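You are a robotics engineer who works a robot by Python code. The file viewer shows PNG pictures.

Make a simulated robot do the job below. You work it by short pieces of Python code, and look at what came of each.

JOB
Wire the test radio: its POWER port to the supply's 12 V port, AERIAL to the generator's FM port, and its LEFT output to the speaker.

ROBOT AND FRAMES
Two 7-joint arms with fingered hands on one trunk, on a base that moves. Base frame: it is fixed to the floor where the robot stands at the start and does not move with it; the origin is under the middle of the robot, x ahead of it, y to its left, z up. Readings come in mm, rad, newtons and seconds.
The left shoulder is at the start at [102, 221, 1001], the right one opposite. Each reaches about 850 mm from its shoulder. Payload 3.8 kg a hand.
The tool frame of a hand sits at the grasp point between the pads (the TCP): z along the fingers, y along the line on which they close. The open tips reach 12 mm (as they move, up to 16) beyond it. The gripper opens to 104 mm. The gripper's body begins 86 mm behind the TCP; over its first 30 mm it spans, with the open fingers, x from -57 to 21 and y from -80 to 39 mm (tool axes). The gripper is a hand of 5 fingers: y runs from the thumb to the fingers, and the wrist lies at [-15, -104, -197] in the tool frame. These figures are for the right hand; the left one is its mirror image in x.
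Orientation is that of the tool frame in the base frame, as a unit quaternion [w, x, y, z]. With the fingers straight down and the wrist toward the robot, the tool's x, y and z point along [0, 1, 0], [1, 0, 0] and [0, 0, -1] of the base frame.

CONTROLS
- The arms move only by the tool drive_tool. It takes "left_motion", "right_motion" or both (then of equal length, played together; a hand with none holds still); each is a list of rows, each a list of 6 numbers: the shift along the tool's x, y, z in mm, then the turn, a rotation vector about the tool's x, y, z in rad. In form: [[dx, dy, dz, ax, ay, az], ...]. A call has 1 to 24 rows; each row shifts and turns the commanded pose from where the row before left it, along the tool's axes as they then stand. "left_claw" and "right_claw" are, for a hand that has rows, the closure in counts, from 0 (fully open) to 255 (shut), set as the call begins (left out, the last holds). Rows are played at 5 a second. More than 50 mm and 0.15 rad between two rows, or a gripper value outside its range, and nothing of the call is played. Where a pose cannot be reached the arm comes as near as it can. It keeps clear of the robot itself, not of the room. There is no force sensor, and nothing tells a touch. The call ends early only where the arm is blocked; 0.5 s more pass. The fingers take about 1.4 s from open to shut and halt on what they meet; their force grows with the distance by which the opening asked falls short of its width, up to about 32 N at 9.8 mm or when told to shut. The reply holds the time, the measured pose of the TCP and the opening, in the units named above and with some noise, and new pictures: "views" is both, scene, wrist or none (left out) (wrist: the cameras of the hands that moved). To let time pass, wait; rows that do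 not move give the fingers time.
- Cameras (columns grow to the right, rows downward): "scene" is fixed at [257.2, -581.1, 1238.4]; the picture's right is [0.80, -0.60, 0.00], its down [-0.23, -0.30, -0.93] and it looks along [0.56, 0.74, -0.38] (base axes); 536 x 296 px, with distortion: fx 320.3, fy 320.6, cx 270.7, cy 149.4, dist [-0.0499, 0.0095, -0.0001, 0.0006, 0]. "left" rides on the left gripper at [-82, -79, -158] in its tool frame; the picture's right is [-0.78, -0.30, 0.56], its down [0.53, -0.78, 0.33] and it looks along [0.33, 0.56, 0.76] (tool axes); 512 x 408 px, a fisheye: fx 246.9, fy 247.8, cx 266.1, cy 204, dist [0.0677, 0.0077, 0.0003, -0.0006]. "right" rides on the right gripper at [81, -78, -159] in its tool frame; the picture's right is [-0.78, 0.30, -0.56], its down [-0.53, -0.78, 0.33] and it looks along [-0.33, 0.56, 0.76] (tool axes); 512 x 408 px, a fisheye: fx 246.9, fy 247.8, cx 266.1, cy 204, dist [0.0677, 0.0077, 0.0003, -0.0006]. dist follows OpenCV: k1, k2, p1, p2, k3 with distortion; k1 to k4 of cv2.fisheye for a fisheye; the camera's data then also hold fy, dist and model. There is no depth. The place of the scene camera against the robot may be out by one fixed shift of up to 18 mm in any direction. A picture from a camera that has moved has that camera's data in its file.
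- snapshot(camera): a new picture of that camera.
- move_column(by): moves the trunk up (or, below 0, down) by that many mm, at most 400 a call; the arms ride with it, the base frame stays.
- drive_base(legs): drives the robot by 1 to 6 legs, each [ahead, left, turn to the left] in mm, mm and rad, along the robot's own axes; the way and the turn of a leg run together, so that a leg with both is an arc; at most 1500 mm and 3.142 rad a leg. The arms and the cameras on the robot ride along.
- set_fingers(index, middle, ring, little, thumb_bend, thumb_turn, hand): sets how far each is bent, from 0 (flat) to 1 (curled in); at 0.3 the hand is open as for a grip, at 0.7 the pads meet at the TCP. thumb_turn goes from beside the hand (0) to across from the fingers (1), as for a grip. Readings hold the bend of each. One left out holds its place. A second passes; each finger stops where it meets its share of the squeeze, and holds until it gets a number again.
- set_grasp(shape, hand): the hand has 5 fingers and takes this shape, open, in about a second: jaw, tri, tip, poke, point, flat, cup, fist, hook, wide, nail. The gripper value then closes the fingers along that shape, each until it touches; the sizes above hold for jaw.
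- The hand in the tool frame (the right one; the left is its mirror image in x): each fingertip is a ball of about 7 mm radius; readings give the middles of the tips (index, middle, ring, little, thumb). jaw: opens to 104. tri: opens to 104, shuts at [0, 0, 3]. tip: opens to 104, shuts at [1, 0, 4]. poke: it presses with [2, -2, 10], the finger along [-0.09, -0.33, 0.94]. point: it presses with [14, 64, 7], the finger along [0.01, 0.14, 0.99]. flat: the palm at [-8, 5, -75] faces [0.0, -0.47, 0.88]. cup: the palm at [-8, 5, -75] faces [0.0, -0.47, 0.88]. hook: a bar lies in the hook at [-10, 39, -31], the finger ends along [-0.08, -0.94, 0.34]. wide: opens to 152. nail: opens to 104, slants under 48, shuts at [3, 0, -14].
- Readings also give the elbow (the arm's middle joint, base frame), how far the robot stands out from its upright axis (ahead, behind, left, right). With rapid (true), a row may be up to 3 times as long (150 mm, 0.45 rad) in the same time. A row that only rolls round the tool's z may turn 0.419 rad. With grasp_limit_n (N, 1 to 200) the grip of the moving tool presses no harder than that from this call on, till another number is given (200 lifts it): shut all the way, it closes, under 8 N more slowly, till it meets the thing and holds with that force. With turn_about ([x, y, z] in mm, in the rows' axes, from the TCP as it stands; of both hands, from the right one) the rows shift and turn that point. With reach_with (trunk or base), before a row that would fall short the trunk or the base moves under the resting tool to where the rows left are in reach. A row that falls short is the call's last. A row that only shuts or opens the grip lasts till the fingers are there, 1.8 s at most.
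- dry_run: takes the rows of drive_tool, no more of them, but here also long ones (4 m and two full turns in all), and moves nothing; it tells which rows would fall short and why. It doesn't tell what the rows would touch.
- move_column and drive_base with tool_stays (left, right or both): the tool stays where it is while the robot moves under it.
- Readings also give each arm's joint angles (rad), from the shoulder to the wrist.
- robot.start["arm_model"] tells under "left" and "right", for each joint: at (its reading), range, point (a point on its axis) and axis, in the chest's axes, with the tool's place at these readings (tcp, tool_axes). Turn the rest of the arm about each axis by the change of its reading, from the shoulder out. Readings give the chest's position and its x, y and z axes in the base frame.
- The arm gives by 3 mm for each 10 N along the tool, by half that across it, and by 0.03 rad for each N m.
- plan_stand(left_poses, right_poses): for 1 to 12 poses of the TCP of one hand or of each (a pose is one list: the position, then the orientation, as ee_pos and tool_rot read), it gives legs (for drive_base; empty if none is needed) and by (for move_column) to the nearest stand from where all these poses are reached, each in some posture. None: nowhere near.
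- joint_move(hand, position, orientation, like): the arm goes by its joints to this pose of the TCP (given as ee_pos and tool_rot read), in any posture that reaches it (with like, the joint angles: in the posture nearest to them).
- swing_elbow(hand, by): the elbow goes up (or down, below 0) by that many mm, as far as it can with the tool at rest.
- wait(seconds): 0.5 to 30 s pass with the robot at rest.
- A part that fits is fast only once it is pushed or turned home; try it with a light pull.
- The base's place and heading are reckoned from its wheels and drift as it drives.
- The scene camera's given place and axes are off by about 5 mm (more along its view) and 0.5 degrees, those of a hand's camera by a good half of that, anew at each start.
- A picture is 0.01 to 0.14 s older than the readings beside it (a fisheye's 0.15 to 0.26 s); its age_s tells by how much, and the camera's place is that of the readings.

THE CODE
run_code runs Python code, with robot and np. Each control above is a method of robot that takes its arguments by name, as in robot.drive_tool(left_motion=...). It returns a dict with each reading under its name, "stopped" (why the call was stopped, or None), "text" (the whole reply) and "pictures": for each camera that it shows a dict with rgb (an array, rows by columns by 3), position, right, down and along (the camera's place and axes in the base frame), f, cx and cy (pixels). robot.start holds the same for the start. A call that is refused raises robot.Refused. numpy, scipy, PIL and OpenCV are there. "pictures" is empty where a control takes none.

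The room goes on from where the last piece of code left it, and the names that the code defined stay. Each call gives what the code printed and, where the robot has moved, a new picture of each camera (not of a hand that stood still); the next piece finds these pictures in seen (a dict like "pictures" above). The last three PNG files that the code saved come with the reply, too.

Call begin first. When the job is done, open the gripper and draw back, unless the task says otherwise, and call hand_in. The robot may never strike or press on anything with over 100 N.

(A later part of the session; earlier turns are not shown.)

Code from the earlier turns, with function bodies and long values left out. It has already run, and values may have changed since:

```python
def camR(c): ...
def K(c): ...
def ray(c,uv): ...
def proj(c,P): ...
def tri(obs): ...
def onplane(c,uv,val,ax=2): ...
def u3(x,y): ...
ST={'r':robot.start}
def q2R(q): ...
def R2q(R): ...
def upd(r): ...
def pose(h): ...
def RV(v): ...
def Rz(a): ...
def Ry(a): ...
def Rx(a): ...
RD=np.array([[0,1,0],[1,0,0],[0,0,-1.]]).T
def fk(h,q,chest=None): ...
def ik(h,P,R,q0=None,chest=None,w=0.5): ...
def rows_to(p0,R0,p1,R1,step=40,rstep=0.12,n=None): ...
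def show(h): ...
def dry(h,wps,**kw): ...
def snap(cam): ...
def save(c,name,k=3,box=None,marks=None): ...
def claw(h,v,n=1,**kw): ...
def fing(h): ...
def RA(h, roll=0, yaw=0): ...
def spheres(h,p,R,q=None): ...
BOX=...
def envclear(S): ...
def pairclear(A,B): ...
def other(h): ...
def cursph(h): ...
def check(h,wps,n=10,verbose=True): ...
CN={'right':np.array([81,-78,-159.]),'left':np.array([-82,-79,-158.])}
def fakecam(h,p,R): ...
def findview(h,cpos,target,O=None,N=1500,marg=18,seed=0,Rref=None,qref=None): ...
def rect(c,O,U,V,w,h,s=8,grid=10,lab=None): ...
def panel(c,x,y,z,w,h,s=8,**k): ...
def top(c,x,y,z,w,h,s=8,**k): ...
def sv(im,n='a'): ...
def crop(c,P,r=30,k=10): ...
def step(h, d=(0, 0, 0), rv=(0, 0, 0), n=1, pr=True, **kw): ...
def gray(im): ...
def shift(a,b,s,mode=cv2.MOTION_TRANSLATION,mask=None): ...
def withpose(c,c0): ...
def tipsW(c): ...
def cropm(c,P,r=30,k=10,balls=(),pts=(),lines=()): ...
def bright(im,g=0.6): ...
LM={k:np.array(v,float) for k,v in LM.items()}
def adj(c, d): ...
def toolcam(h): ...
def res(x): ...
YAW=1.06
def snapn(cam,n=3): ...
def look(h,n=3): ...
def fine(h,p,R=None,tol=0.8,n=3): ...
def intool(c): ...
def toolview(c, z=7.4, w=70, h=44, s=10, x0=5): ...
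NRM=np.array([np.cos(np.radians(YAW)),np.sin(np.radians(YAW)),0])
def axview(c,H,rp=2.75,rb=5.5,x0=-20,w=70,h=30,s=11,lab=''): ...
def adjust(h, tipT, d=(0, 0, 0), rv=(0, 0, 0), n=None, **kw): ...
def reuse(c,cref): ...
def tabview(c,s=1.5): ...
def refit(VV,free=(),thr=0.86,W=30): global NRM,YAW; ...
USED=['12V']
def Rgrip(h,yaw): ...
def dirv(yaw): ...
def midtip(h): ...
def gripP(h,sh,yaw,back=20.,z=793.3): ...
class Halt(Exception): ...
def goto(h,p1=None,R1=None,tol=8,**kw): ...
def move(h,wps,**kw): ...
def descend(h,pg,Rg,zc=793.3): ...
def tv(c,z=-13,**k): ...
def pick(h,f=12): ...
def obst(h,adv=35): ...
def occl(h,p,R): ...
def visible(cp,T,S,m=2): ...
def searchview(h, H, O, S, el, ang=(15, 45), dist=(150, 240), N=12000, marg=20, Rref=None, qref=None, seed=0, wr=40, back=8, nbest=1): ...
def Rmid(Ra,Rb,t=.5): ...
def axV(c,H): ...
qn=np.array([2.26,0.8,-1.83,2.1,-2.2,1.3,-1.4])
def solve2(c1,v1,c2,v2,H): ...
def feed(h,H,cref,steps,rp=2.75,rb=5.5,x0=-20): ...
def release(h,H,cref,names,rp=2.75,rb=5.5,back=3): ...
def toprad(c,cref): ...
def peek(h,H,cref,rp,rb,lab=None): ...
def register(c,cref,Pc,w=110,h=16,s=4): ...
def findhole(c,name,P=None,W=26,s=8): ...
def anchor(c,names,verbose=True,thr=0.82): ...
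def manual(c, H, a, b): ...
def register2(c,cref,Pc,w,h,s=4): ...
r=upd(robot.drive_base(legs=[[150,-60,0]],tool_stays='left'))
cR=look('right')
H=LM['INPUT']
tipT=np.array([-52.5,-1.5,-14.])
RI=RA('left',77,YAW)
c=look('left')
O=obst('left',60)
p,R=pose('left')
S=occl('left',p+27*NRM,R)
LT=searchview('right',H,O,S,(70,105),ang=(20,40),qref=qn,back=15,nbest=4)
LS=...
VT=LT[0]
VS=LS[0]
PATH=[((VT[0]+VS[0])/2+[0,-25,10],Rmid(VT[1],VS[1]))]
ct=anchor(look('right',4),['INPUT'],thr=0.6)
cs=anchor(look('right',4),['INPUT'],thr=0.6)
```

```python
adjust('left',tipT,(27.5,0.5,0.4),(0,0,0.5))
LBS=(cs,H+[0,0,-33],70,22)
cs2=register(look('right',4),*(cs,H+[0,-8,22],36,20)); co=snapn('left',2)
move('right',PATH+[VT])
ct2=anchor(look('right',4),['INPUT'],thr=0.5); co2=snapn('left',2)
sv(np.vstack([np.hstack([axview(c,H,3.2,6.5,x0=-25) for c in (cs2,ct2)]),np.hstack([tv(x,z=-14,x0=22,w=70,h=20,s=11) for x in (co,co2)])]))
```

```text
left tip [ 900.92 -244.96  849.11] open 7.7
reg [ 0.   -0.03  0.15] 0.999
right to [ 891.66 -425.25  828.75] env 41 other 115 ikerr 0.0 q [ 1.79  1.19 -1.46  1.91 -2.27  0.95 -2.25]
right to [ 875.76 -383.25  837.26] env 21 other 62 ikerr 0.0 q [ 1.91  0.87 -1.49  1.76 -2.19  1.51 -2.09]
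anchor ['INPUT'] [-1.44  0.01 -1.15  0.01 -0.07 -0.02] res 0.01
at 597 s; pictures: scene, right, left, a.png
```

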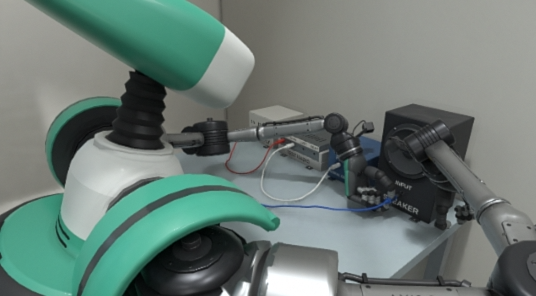

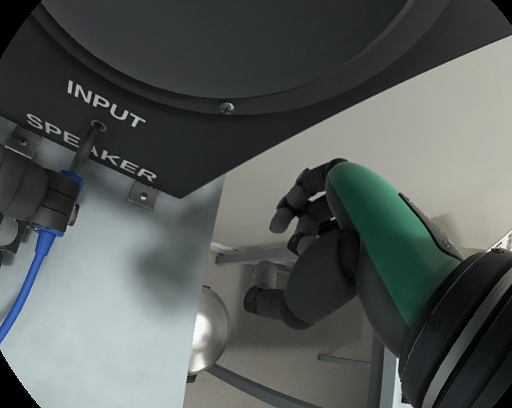

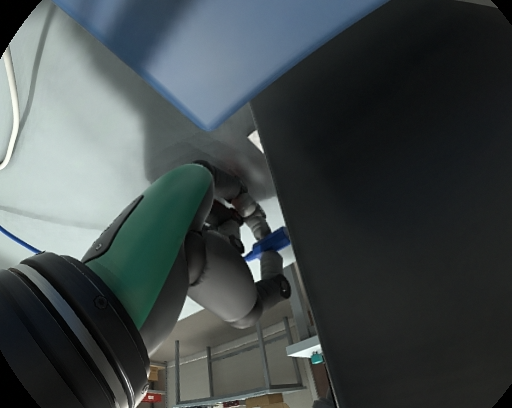

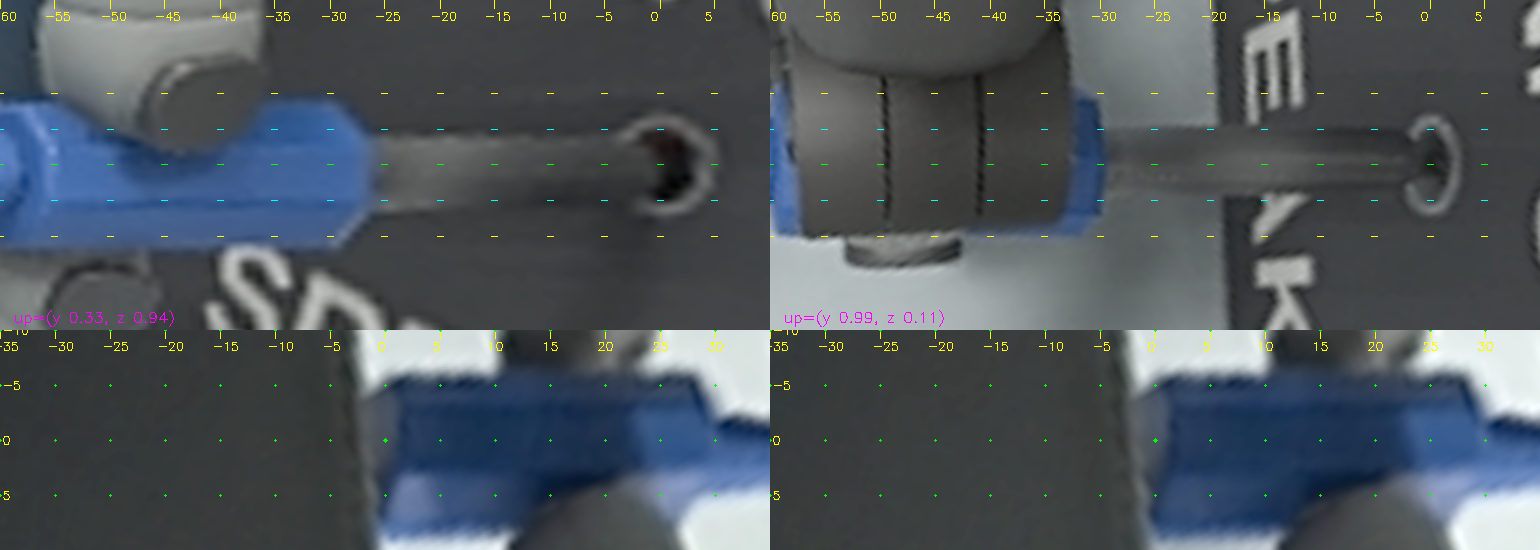

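```python
def feed(h,H,cref,steps,rp=2.75,rb=5.5,x0=-20,w=70,s=11,z=-13):
    ims=[]; o=other(h)
    for d in steps:
        adjust(h,tipT,d); c=look(o,3); co=snapn(h,2); t=np.array(ST['r'][h+'_fingertips']); print('   tips',t[0],t[4])
        ims.append(np.hstack([axview(reuse(c,cref),H,rp,rb,x0=x0,h=22,w=w,s=s),tv(co,z=z,h=22,s=s,w=60)]))
        if ST['r'][h+'_opening']<2: print('grip lost?'); break
    sv(np.vstack(ims))
feed('left',H,ct2,[(0.3,-0.5,0.7),(2.5,0,0),(3,0,0)],3.2,6.5,x0=-32,w=80,s=10)
```

```text
left tip [ 900.42 -245.07  850.05] open 7.7
   tips [ -3.8   9.6 -14.3] [ -3.9 -13.4 -15.3]
left tip [ 904.02 -244.67  850.05] open 7.7
   tips [ -3.8   9.6 -14.3] [ -3.9 -13.4 -15.3]
left tip [ 905.38 -245.8   850.49] open 7.7
   tips [ -3.8   9.6 -14.3] [ -3.9 -13.4 -15.3]
at 600 s; pictures: scene, left, a.png
```

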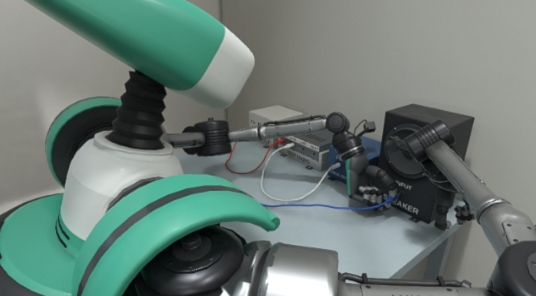

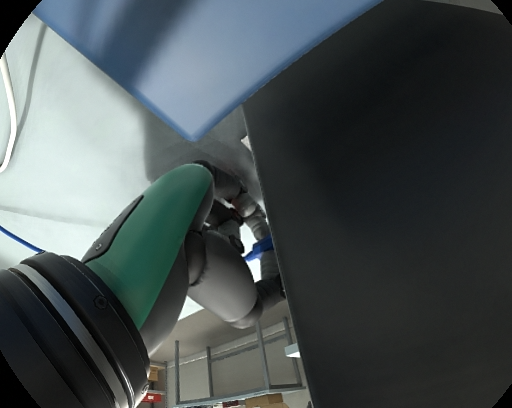

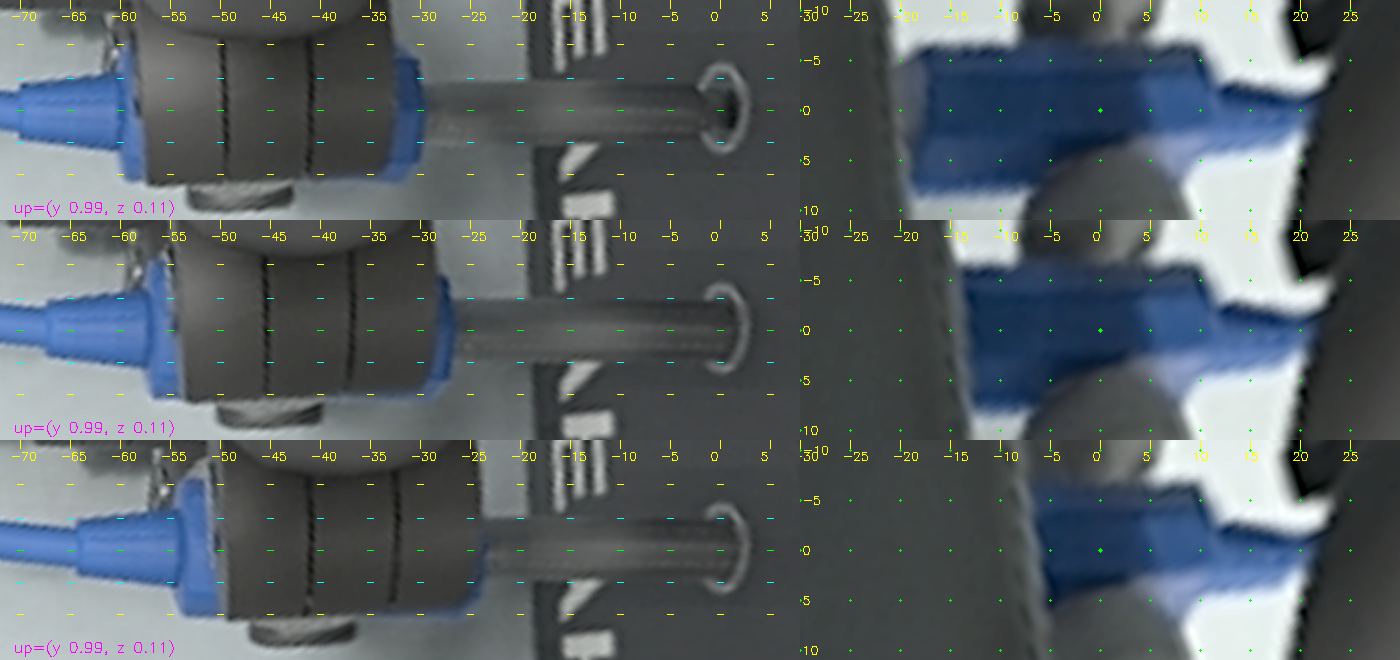

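```python
adjust('left',tipT,(7,0,0),n=3); ca=look('right',3)
adjust('left',tipT,(7,0,0),n=3); cb=look('right',3)
move('right',PATH+[VS]); cs3=look('right',4)
sv(np.vstack([np.hstack([axview(reuse(c,ct2),H,3.2,6.5,x0=-25,h=24) for c in (ca,cb)]),np.hstack([axview(cs3,H,3.2,6.5,x0=-25,h=24)]*2)]))
```

```text
left tip [ 911.54 -245.92  849.63] open 7.7
left tip [ 918.84 -243.63  850.84] open 7.7
right to [ 891.66 -425.25  828.75] env 26 other 72 ikerr 0.0 q [ 1.82  1.2  -1.49  1.91 -2.26  0.95 -2.25]
right to [ 907.56 -417.24  800.23] env 40 other 128 ikerr 0.0 q [ 1.65  1.3  -1.53  1.86 -2.41  0.31 -2.29]
at 606 s; pictures: scene, right, left, a.png
```

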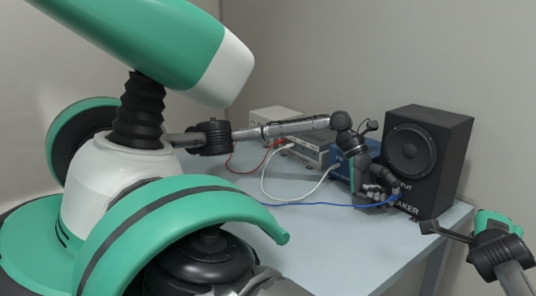

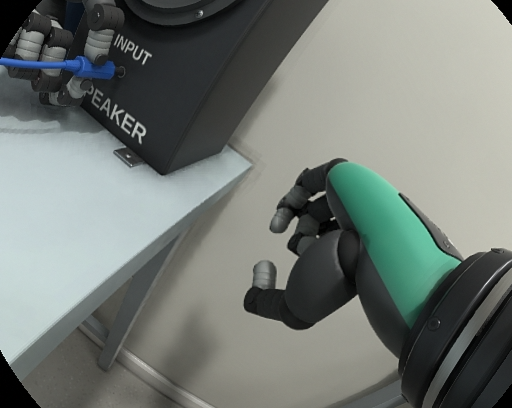

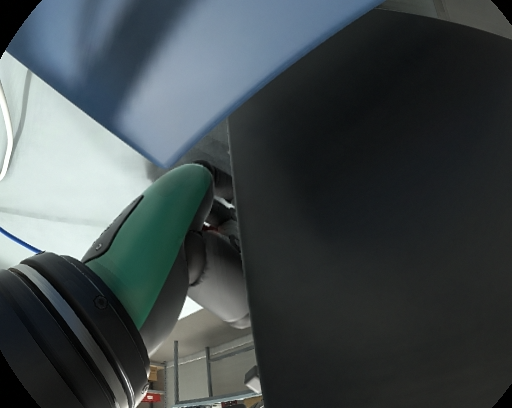

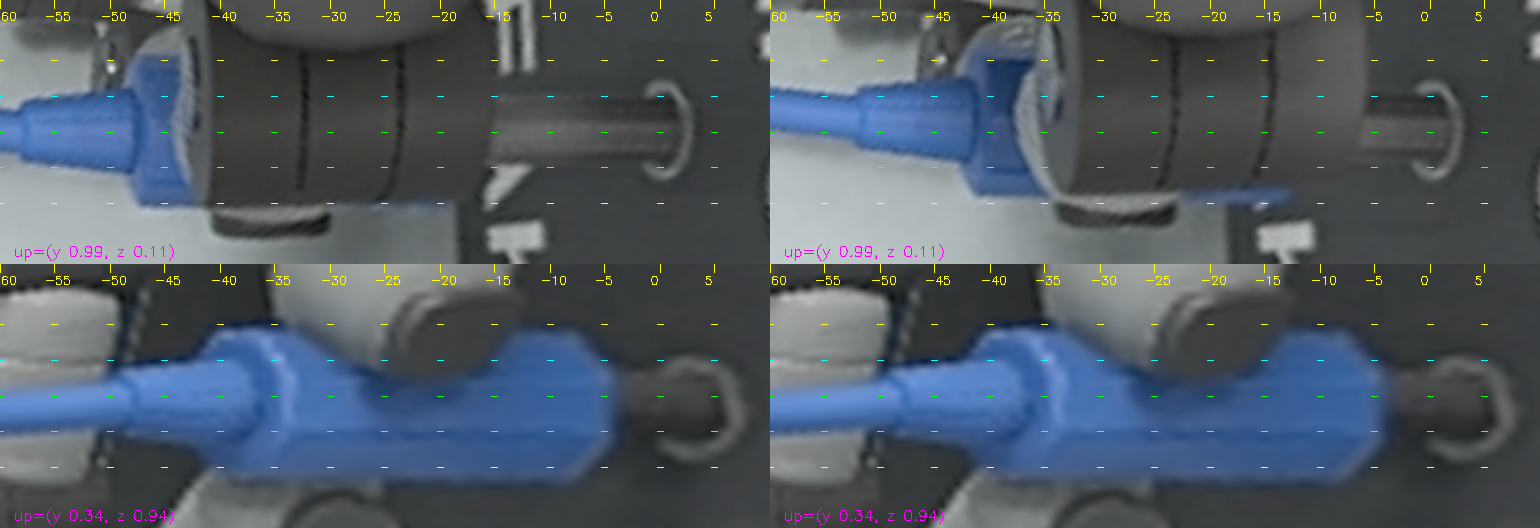

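```python
cs3=manual(cs3,H,3.0,-1.1)
def tilt(h,deg=10):
    claw(h,255,2,grasp_limit_n=4)
    R=pose(h)[1]; m=midtip(h)
    adjust(h,m,(0,0,0),R[:,1]*(-deg if h=='left' else deg),n=8)
    R1=pose(h)[1]; return m+R1.T@R@(tipT-m)
adjust('left',tipT,(0,-0.8,0))
tipT=tilt('left'); print(tipT)
claw('left',255,3,grasp_limit_n=18)
def feed1(h,H,cref,steps,rp,rb,x0=-20):
    ims=[]; o=other(h)
    for d in steps:
        adjust(h,tipT,d); c=look(o,3); t=np.array(ST['r'][h+'_fingertips']); print('   tips',t[0],t[4])
        ims.append(axview(reuse(c,cref),H,rp,rb,x0=x0,h=24))
        if ST['r'][h+'_opening']<2: print('grip lost?'); break
    if len(ims)%2: ims.append(ims[-1]*0)
    sv(np.vstack([np.hstack(ims[i:i+2]) for i in range(0,len(ims),2)]))
feed1('left',H,cs3,[(0.1,0,0),(3.5,0,0),(3.5,0,0),(3,0,0)],3.2,6.5)
```

```text
left tip [ 919.23 -245.85  849.81] open 7.7
left tip [ 869.73 -247.27  851.66] open 8.9
[-51.77  -1.34  -5.54]
left tip [ 920.84 -245.66  851.03] open 8.0
   tips [ -4.2   9.3 -14.1] [ -2.2 -11.6 -15. ]
left tip [ 920.98 -247.11  850.04] open 8.1
   tips [ -4.2   9.3 -14.1] [ -2.3 -12.4 -15. ]
left tip [ 923.98 -246.61  850.54] open 8.3
   tips [ -4.2   9.3 -14.1] [ -2.  -12.5 -14.5]
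left tip [ 923.92 -246.48  850.78] open 8.4
   tips [ -4.2   9.3 -14.1] [ -3.5 -12.  -15.8]
at 614 s; pictures: scene, left, a.png
```

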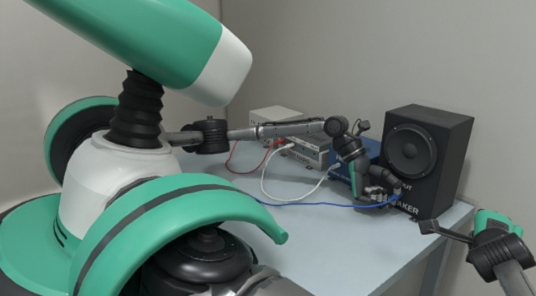

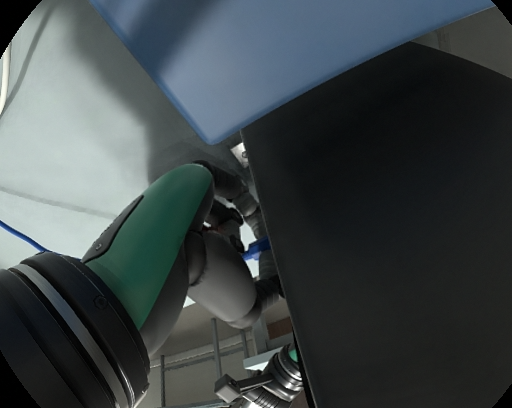

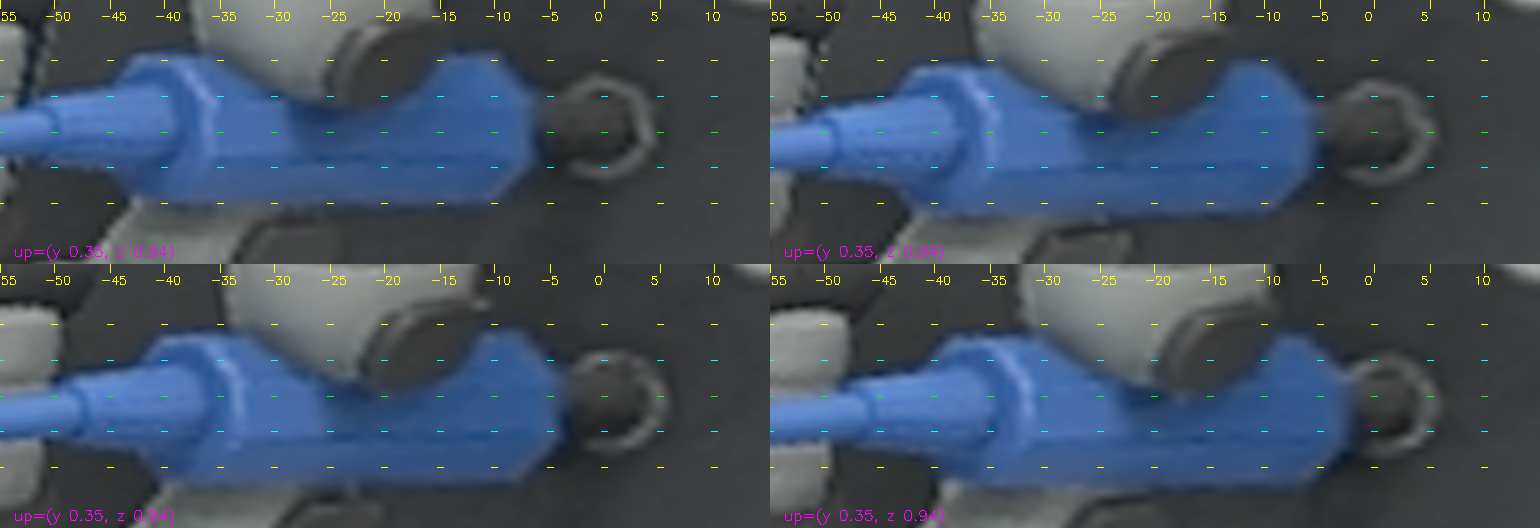

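```python
adjust('left',tipT,(-5,0,0),n=2); ca=look('right',3)
claw('left',205,3,grasp_limit_n=5); cb=look('right',3); fing('left')
adjust('left',tipT,(-6,0,0),n=2); cc=look('right',3)
ims=[axview(reuse(c,cs3),H,3.2,6.5,h=30) for c in (ca,cb,cc)]
sv(np.vstack([np.hstack(ims[:2]),np.hstack([ims[2],tv(snapn('left',2),z=-14,h=30,s=11)])]))
```

```text
left tip [ 922.12 -246.61  850.53] open 8.2
nail open 20.1 bend [0.72, 0.93, 0.95, 0.96, 0.5, 1.0] tips [[-1.5, 17.1, -13.1], [9.3, -3.9, -46.9], [24.8, -7.5, -55.1], [35.8, -7.4, -62.3], [-2.2, -17.8, -15.1]]
left tip [ 917.57 -244.53  851.5 ] open 21.4
at 619 s; pictures: scene, left, a.png
```

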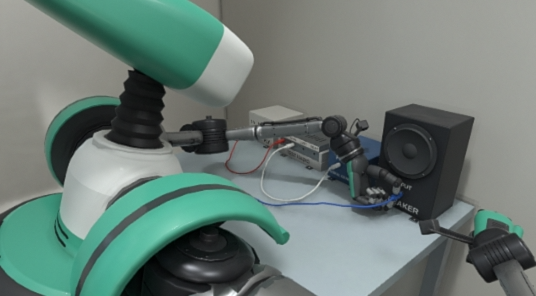

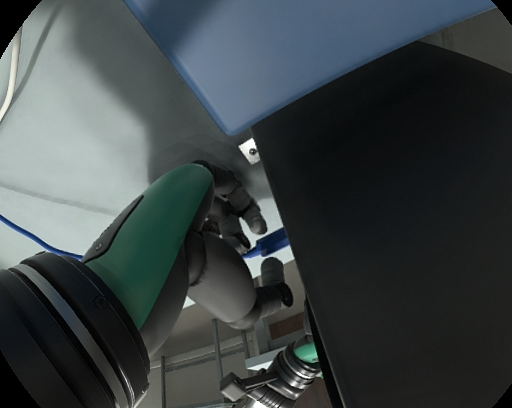

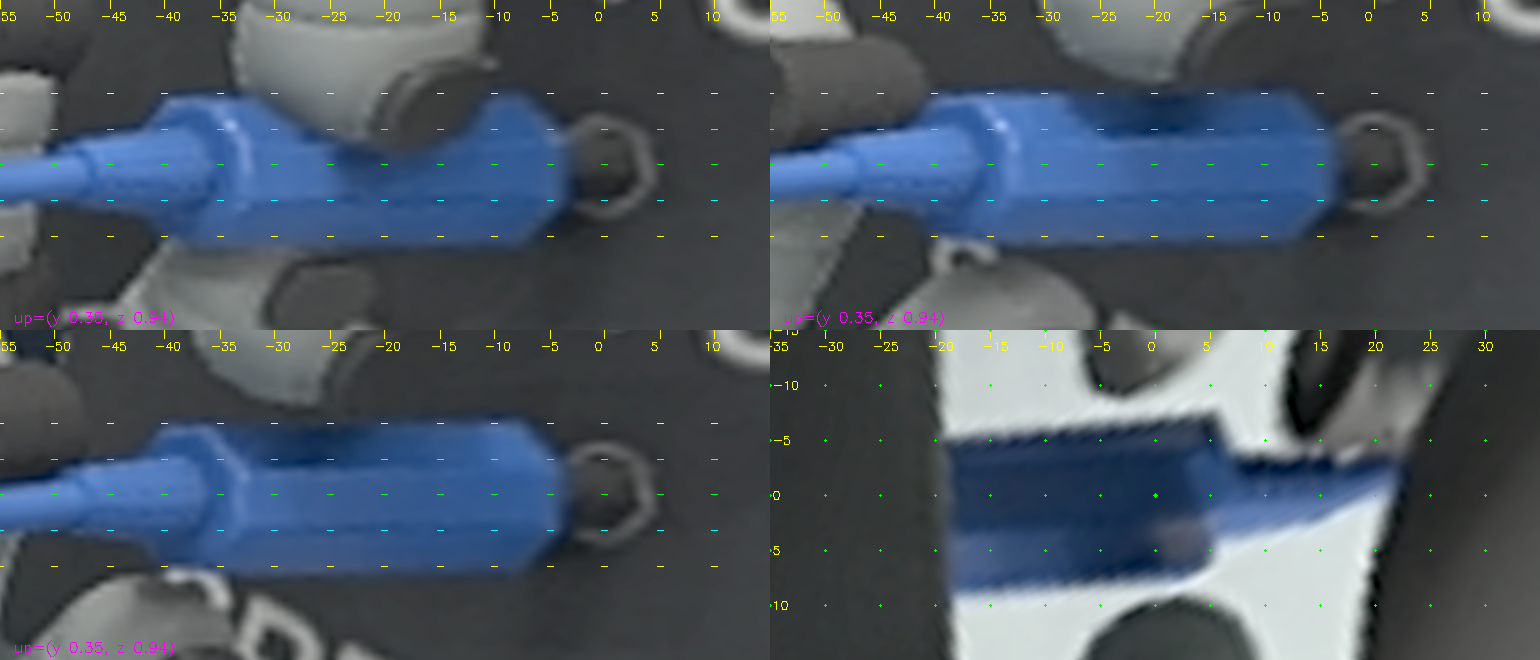

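```python
adjust('left',tipT,(2.5,0,0))
claw('left',255,4,grasp_limit_n=8); claw('left',255,3,grasp_limit_n=24); fing('left')
feed1('left',H,cs3,[(0.1,0,0),(4,0,0),(4,0,0),(3,0,0),(3,0,0),(3,0,0)],3.2,6.5)
```

```text
left tip [ 920.44 -245.77  850.97] open 20.1
nail open 6.9 bend [0.75, 1.0, 1.0, 1.0, 0.5, 1.0] tips [[-3.7, 8.6, -13.7], [7.8, -2.3, -58.9], [25.7, -4.2, -65.0], [37.3, -5.2, -69.9], [-3.5, -13.1, -16.9]]
left tip [ 920.08 -245.8   849.23] open 6.9
   tips [ -3.7   8.6 -13.7] [ -3.5 -13.1 -16.9]
left tip [ 921.41 -245.29  850.19] open 6.9
   tips [ -3.7   8.6 -13.7] [ -1.1 -13.  -16.5]
left tip [ 925.17 -246.72  849.35] open 7.0
   tips [ -3.7   8.6 -13.7] [ -1.1 -13.  -16.5]
left tip [ 929.01 -246.87  849.66] open 7.0
   tips [ -3.7   8.6 -13.7] [ -1.1 -13.  -16.5]
left tip [ 932.25 -246.15  849.68] open 7.0
   tips [ -4.5   9.8 -13.9] [ -1.1 -13.  -16.5]
left tip [ 932.79 -247.5   851.2 ] open 7.1
   tips [ -4.5   9.8 -13.9] [ -1.2 -11.4 -16.4]
at 629 s; pictures: scene, left, a.png
```

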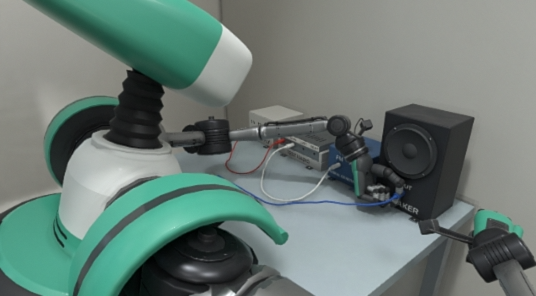

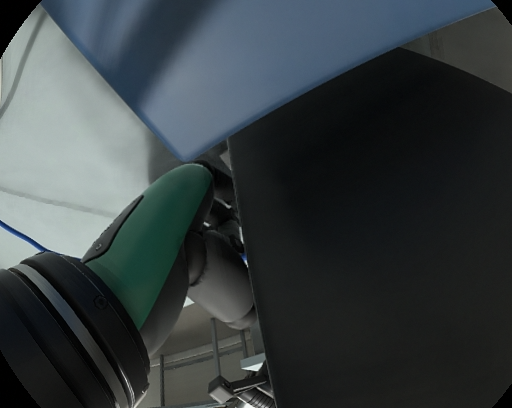

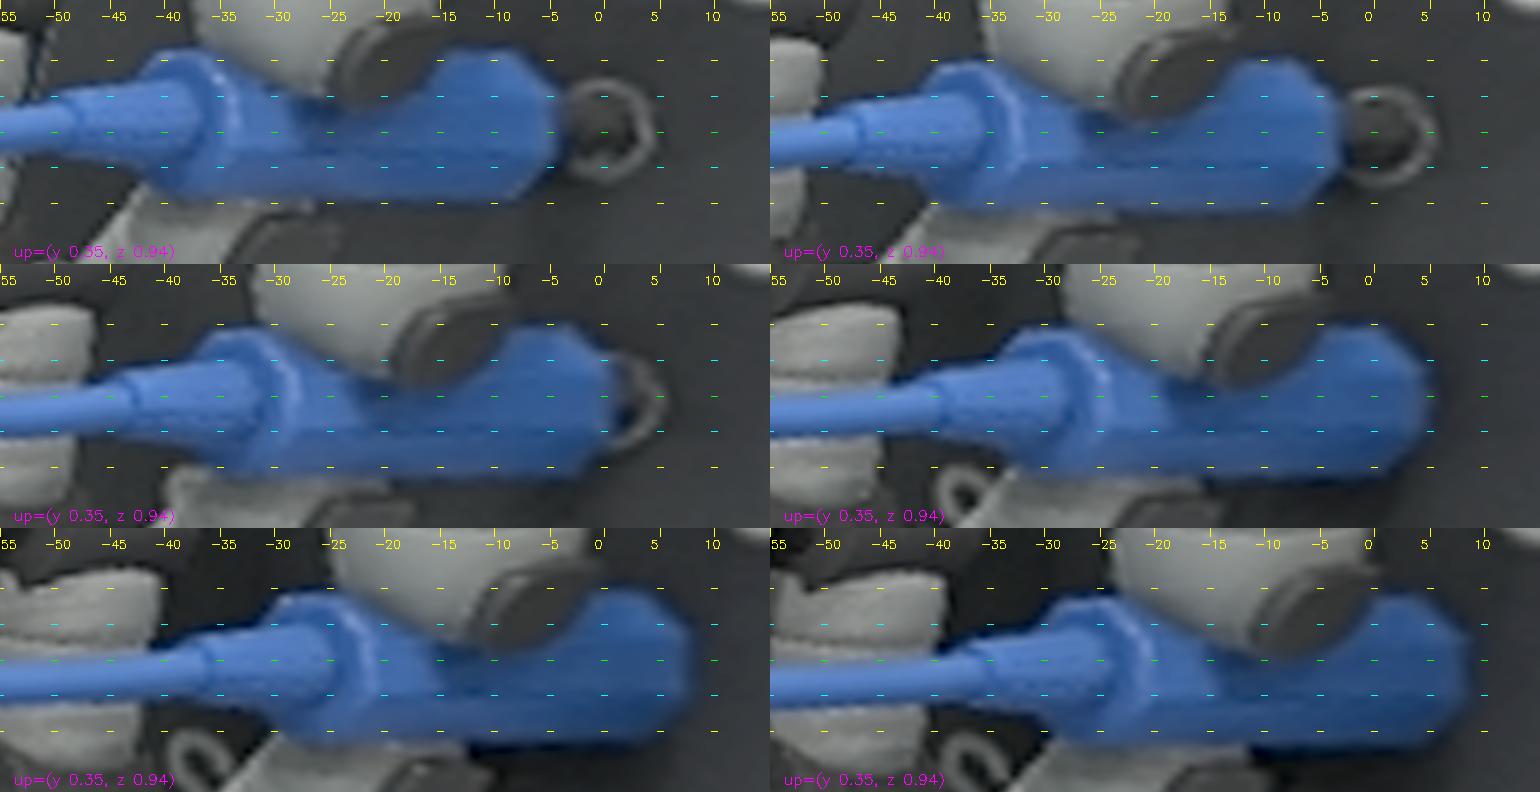

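```python
adjust('left',tipT,(1.5,0,0)); ca=look('right',3)
USED.append('INPUT')
c=release('left',H,cs3,[],3.2,6.5,back=6)
c=register2(c,cs,H+[0,-8,22],36,20)
move('right',PATH+[VT]); c2=register2(look('right',4),ct2,H+[0,-4,22],44,20)
sv(np.vstack([np.hstack([axview(reuse(ca,cs3),H,3.2,6.5),axview(c,H,3.2,6.5)]),np.hstack([axview(c2,H,3.2,6.5)]*2)]),'b')
```

```text
left tip [ 933.09 -247.4   851.3 ] open 7.2
left tip [ 932.74 -246.46  851.03] open 7.1
left tip [ 929.26 -246.54  849.81] open 8.2
nail open 24.7 bend [0.72, 0.93, 0.95, 0.96, 0.5, 1.0] tips [[-2.0, 19.7, -14.1], [8.2, -4.3, -46.7], [24.3, -6.1, -55.9], [36.7, -8.2, -62.4], [-3.1, -21.5, -15.3]]
no anchor
reg2 [0.   2.36 0.  ]
right to [ 891.66 -425.25  828.75] env 41 other 126 ikerr 0.0 q [ 1.8   1.19 -1.47  1.91 -2.27  0.94 -2.25]
right to [ 875.76 -383.25  837.26] env 21 other 57 ikerr 0.0 q [ 1.91  0.87 -1.49  1.76 -2.19  1.51 -2.09]
reg2 [ 0.    2.11 -2.38]
at 640 s; pictures: scene, right, left, a.png, b.png
```

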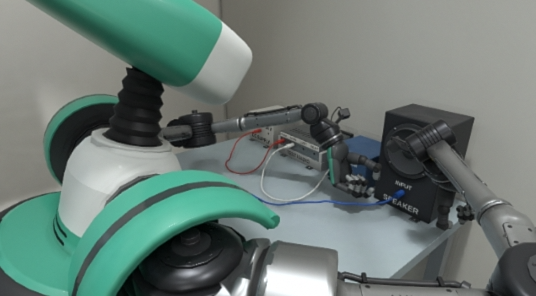

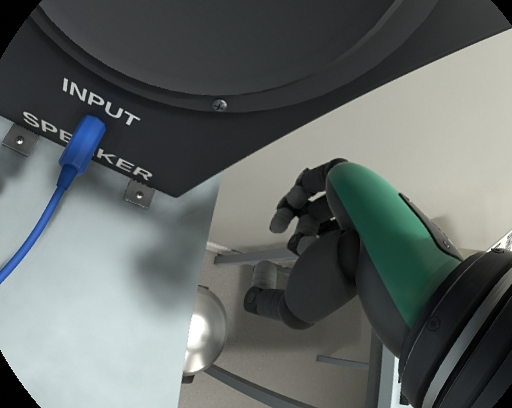

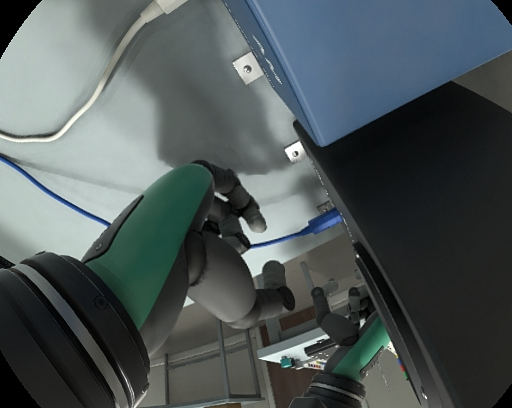

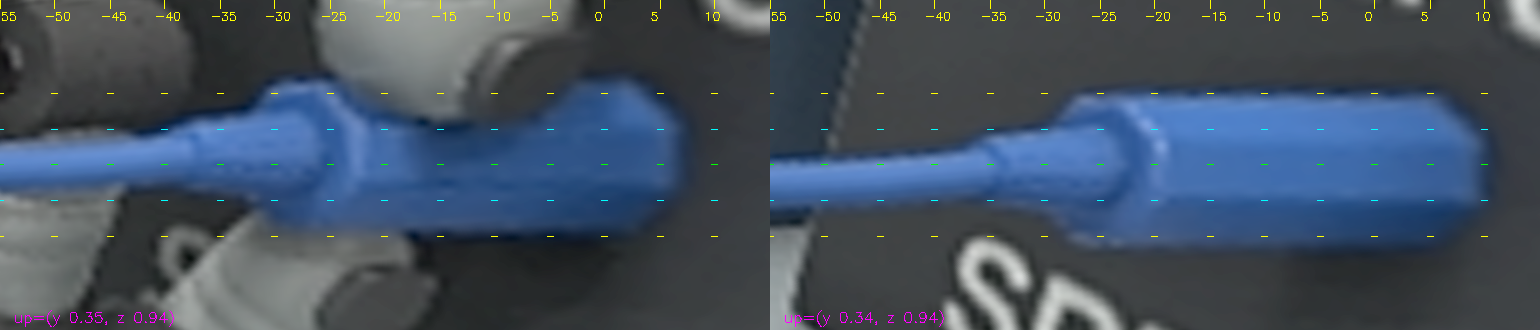

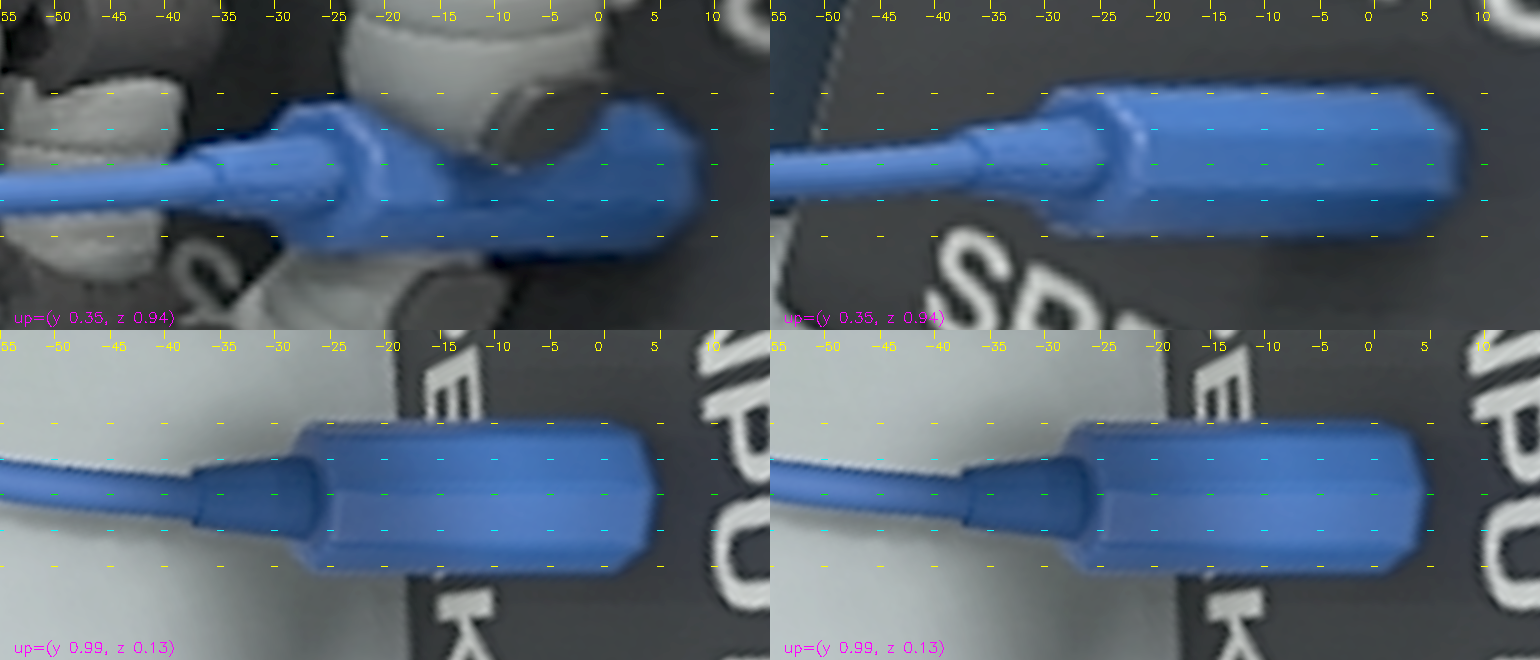

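```python
move('right',[([850,-450,880],RD),([740,-420,930],RD)])
p,R=pose('left')
move('left',[(p+[-70,0,45],R),([760,-130,940],RA('left',45,YAW)),([740,100,940],RD)],me=3)
r=upd(robot.drive_base(legs=[[-40,180,0]])); print(r['robot x, y, heading'],r['stopped'])
cL=look('left'); cR=look('right'); show('left'); show('right')
sv(top(cL,700,100,803,520,420,2.0,grid=50))
```

```text
right to [ 850. -450.  880.] env 30 other 71 ikerr 0.0 q [ 1.89  1.21 -1.36  1.84 -1.9   1.25 -2.49]
right to [ 740. -420.  930.] env 59 other 184 ikerr 0.0 q [ 2.    1.41 -1.26  2.24 -1.77  1.43 -2.33]
left to [ 772.5 -220.1  917.7] env 31 other 164 ikerr 0.0 q [ 1.66  0.65 -1.14  1.95  1.54 -1.2   3.  ]
left to [ 760. -130.  940.] env 76 other 172 ikerr 0.0 q [ 1.95  0.58 -1.2   1.74  1.74 -1.82  2.81]
left to [740. 100. 940.] env 111 other 221 ikerr 0.0 q [ 1.96  1.36 -1.18  2.27  1.36 -1.52  0.91]
[204.4, 43.3, -0.023] None
left pos [704.5 279.5 941.3] x [0.01 1.   0.  ] y [ 1.   -0.01 -0.  ] z [ 0.  0. -1.] open 25.3 
   q [2.077, 1.363, -1.306, 2.265, 1.372, -1.494, 0.909] elbow [402.8, 537.0, 1029.7] t 651.5
right pos [ 702.4 -239.2  929.7] x [ 0.01  1.   -0.  ] y [ 1.   -0.01 -0.  ] z [-0. -0. -1.] open 23.8 
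   q [1.955, 1.405, -1.223, 2.238, -1.784, 1.445, -2.323] elbow [374.4, -467.6, 1017.8] t 651.5
at 652 s; pictures: scene, right, left, a.png
```

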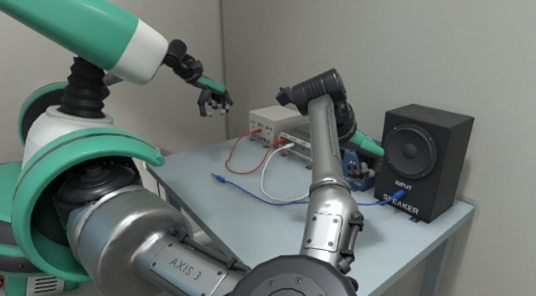

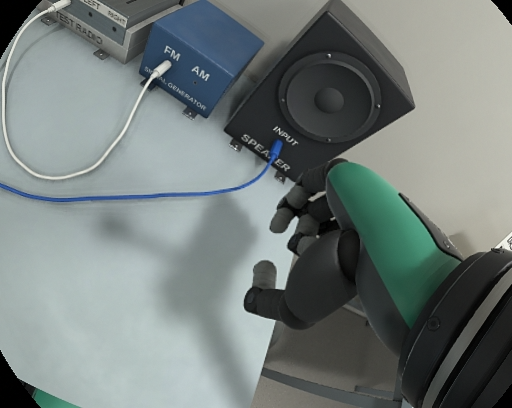

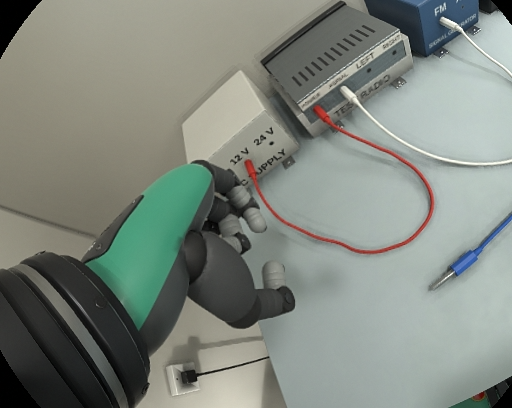

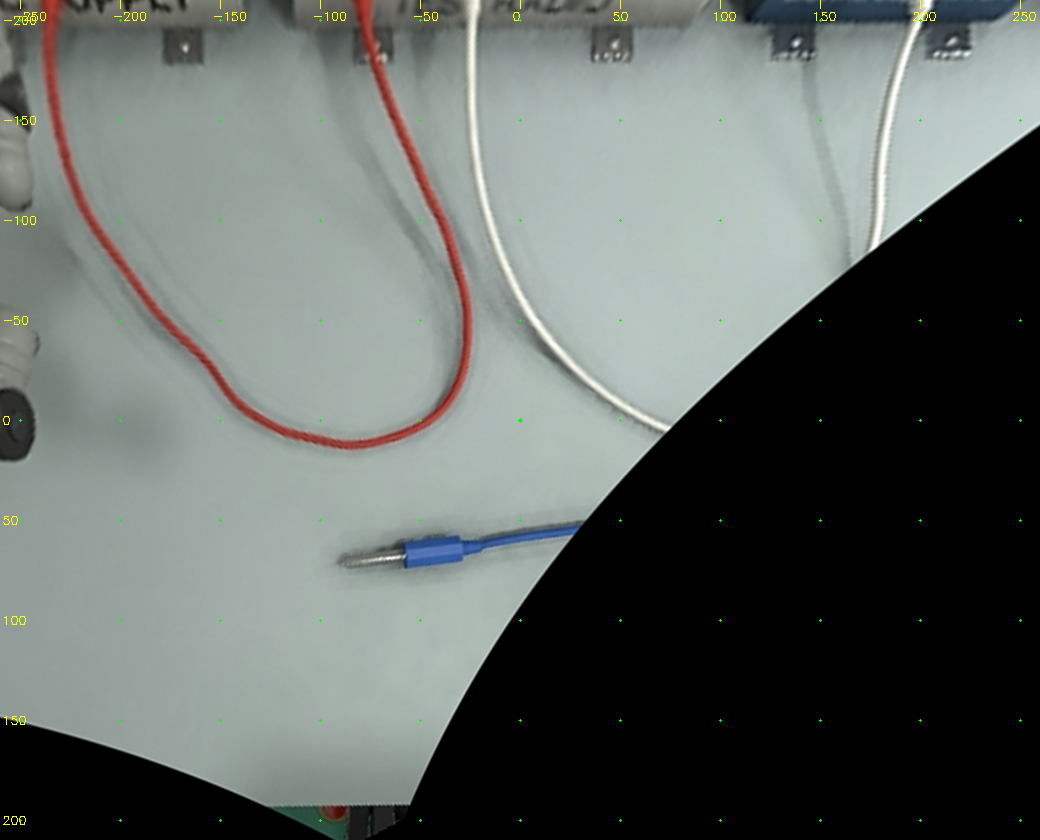

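```python
move('left',[([760,430,950],RD)])
claw('right',195,2,grasp_limit_n=5)
pg,Rg=gripP('right',(633,157),96.5,back=19.5)
move('right',[([680,0,900],RD),(pg+[0,0,50],Rg)]); goto('right',pg+[0,0,15],Rg,step=10)
c=look('right'); p=pose('right')[0]; print(p); show('right'); fing('right')
sv(tv(c,z=p[2]-806.3,x0=18,w=90))
```

```text
left to [760. 430. 950.] env 108 other 327 ikerr 0.0 q [ 2.05  1.49 -1.32  1.88  1.45 -1.36  0.42]
right to [680.   0. 900.] env 80 other 240 ikerr 0.0 q [ 2.    0.64 -1.36  2.22 -1.99  1.71 -1.66]
right to [636.01 135.   843.3 ] env 23 other 177 ikerr 0.0 q [ 1.95  0.2  -1.5   2.06 -2.13  1.71 -1.47]
right err [-0.11  2.5  -0.3 ] rot [ 0.25 -0.07 -0.18]
[636.4 136.8 809.2]
right pos [636.4 136.8 809.2] x [-0.11  0.99  0.  ] y [0.99 0.11 0.  ] z [ 0.  0. -1.] open 23.8 
   q [1.909, 0.185, -1.571, 2.056, -2.199, 1.667, -1.431] elbow [593.8, -213.9, 1006.9] t 658.7
nail open 23.8 bend [0.71, 0.93, 0.95, 0.96, 0.5, 1.0] tips [[3.0, 18.9, -13.1], [-7.8, -3.3, -47.7], [-25.2, -6.7, -55.2], [-35.6, -7.7, -62.0], [2.4, -19.8, -15.9]]
at 659 s; pictures: scene, right, left, a.png
```

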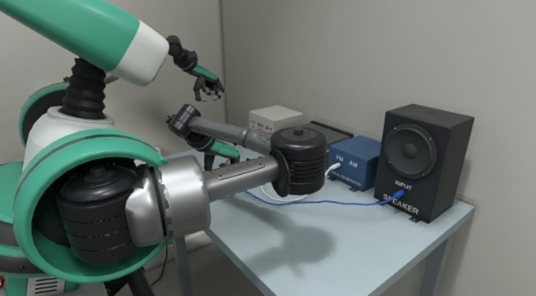

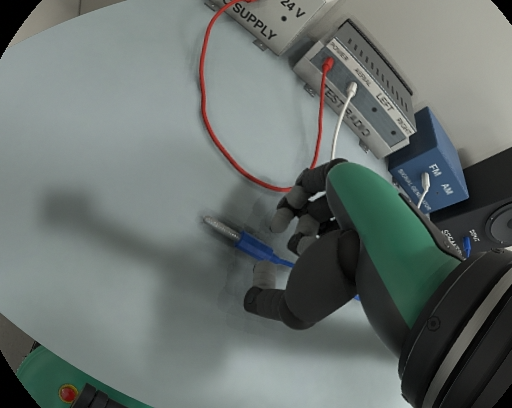

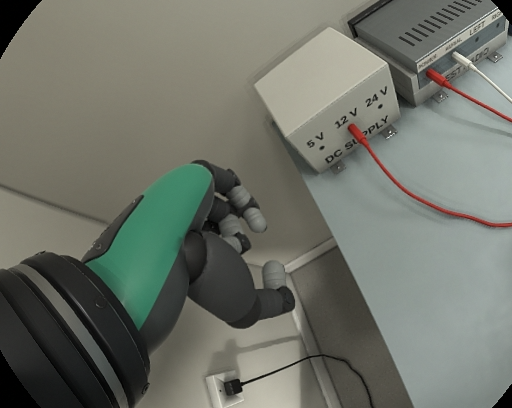

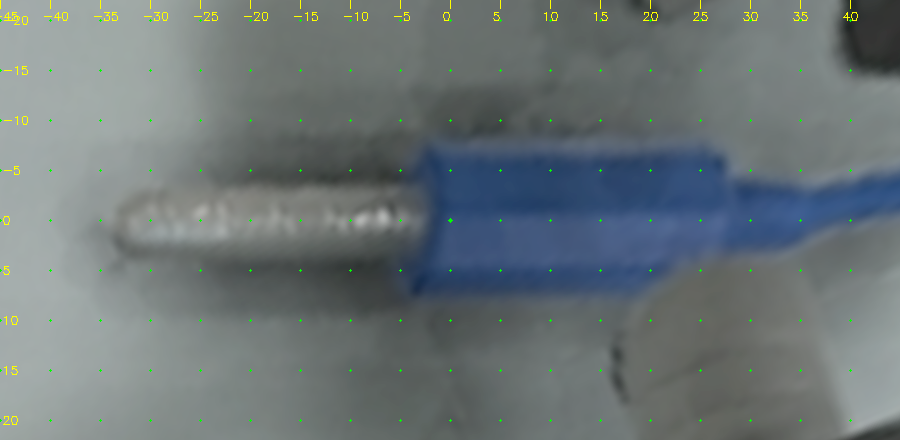

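```python
p,R=pose('right'); pg=p+R@np.array([-1.0,0.3,0]); pg[2]=793.3
descend('right',pg,Rg); c1=look('right'); fing('right'); print(pose('right')[0])
ca,cb=pick('right',f=12)
sv(np.vstack([tv(x,z=z,x0=18,w=90,h=26,s=9) for x,z in ((c1,-13.2),(ca,-14),(cb,-14))]))
```

```text
right fine err [-0.61  0.76  2.2 ]
[(np.float64(798.9), np.float64(798.0)), (np.float64(797.4), np.float64(798.1)), (np.float64(795.8), np.float64(794.9)), (np.float64(794.2), np.float64(794.6)), (np.float64(792.7), np.float64(792.5)), (np.float64(791.1), np.float64(793.9))]
nail open 24.8 bend [0.71, 0.93, 0.95, 0.96, 0.5, 1.0] tips [[2.3, 19.6, -13.9], [-7.8, -3.3, -47.7], [-25.2, -6.7, -55.2], [-35.6, -7.7, -62.0], [2.4, -19.8, -15.9]]
[638.  134.9 794.2]
nail open 11.3 bend [0.74, 0.98, 1.0, 1.0, 0.5, 1.0] tips [[2.9, 11.8, -14.2], [-7.8, -3.7, -54.8], [-24.9, -7.0, -62.5], [-35.6, -6.7, -68.2], [2.1, -13.7, -14.8]]
nail open 8.7 bend [0.75, 1.0, 1.0, 1.0, 0.5, 1.0] tips [[4.5, 10.6, -13.7], [-7.8, -2.5, -57.5], [-25.4, -4.2, -65.2], [-36.9, -5.1, -70.4], [2.7, -12.8, -14.6]]
at 668 s; pictures: scene, right, a.png
```

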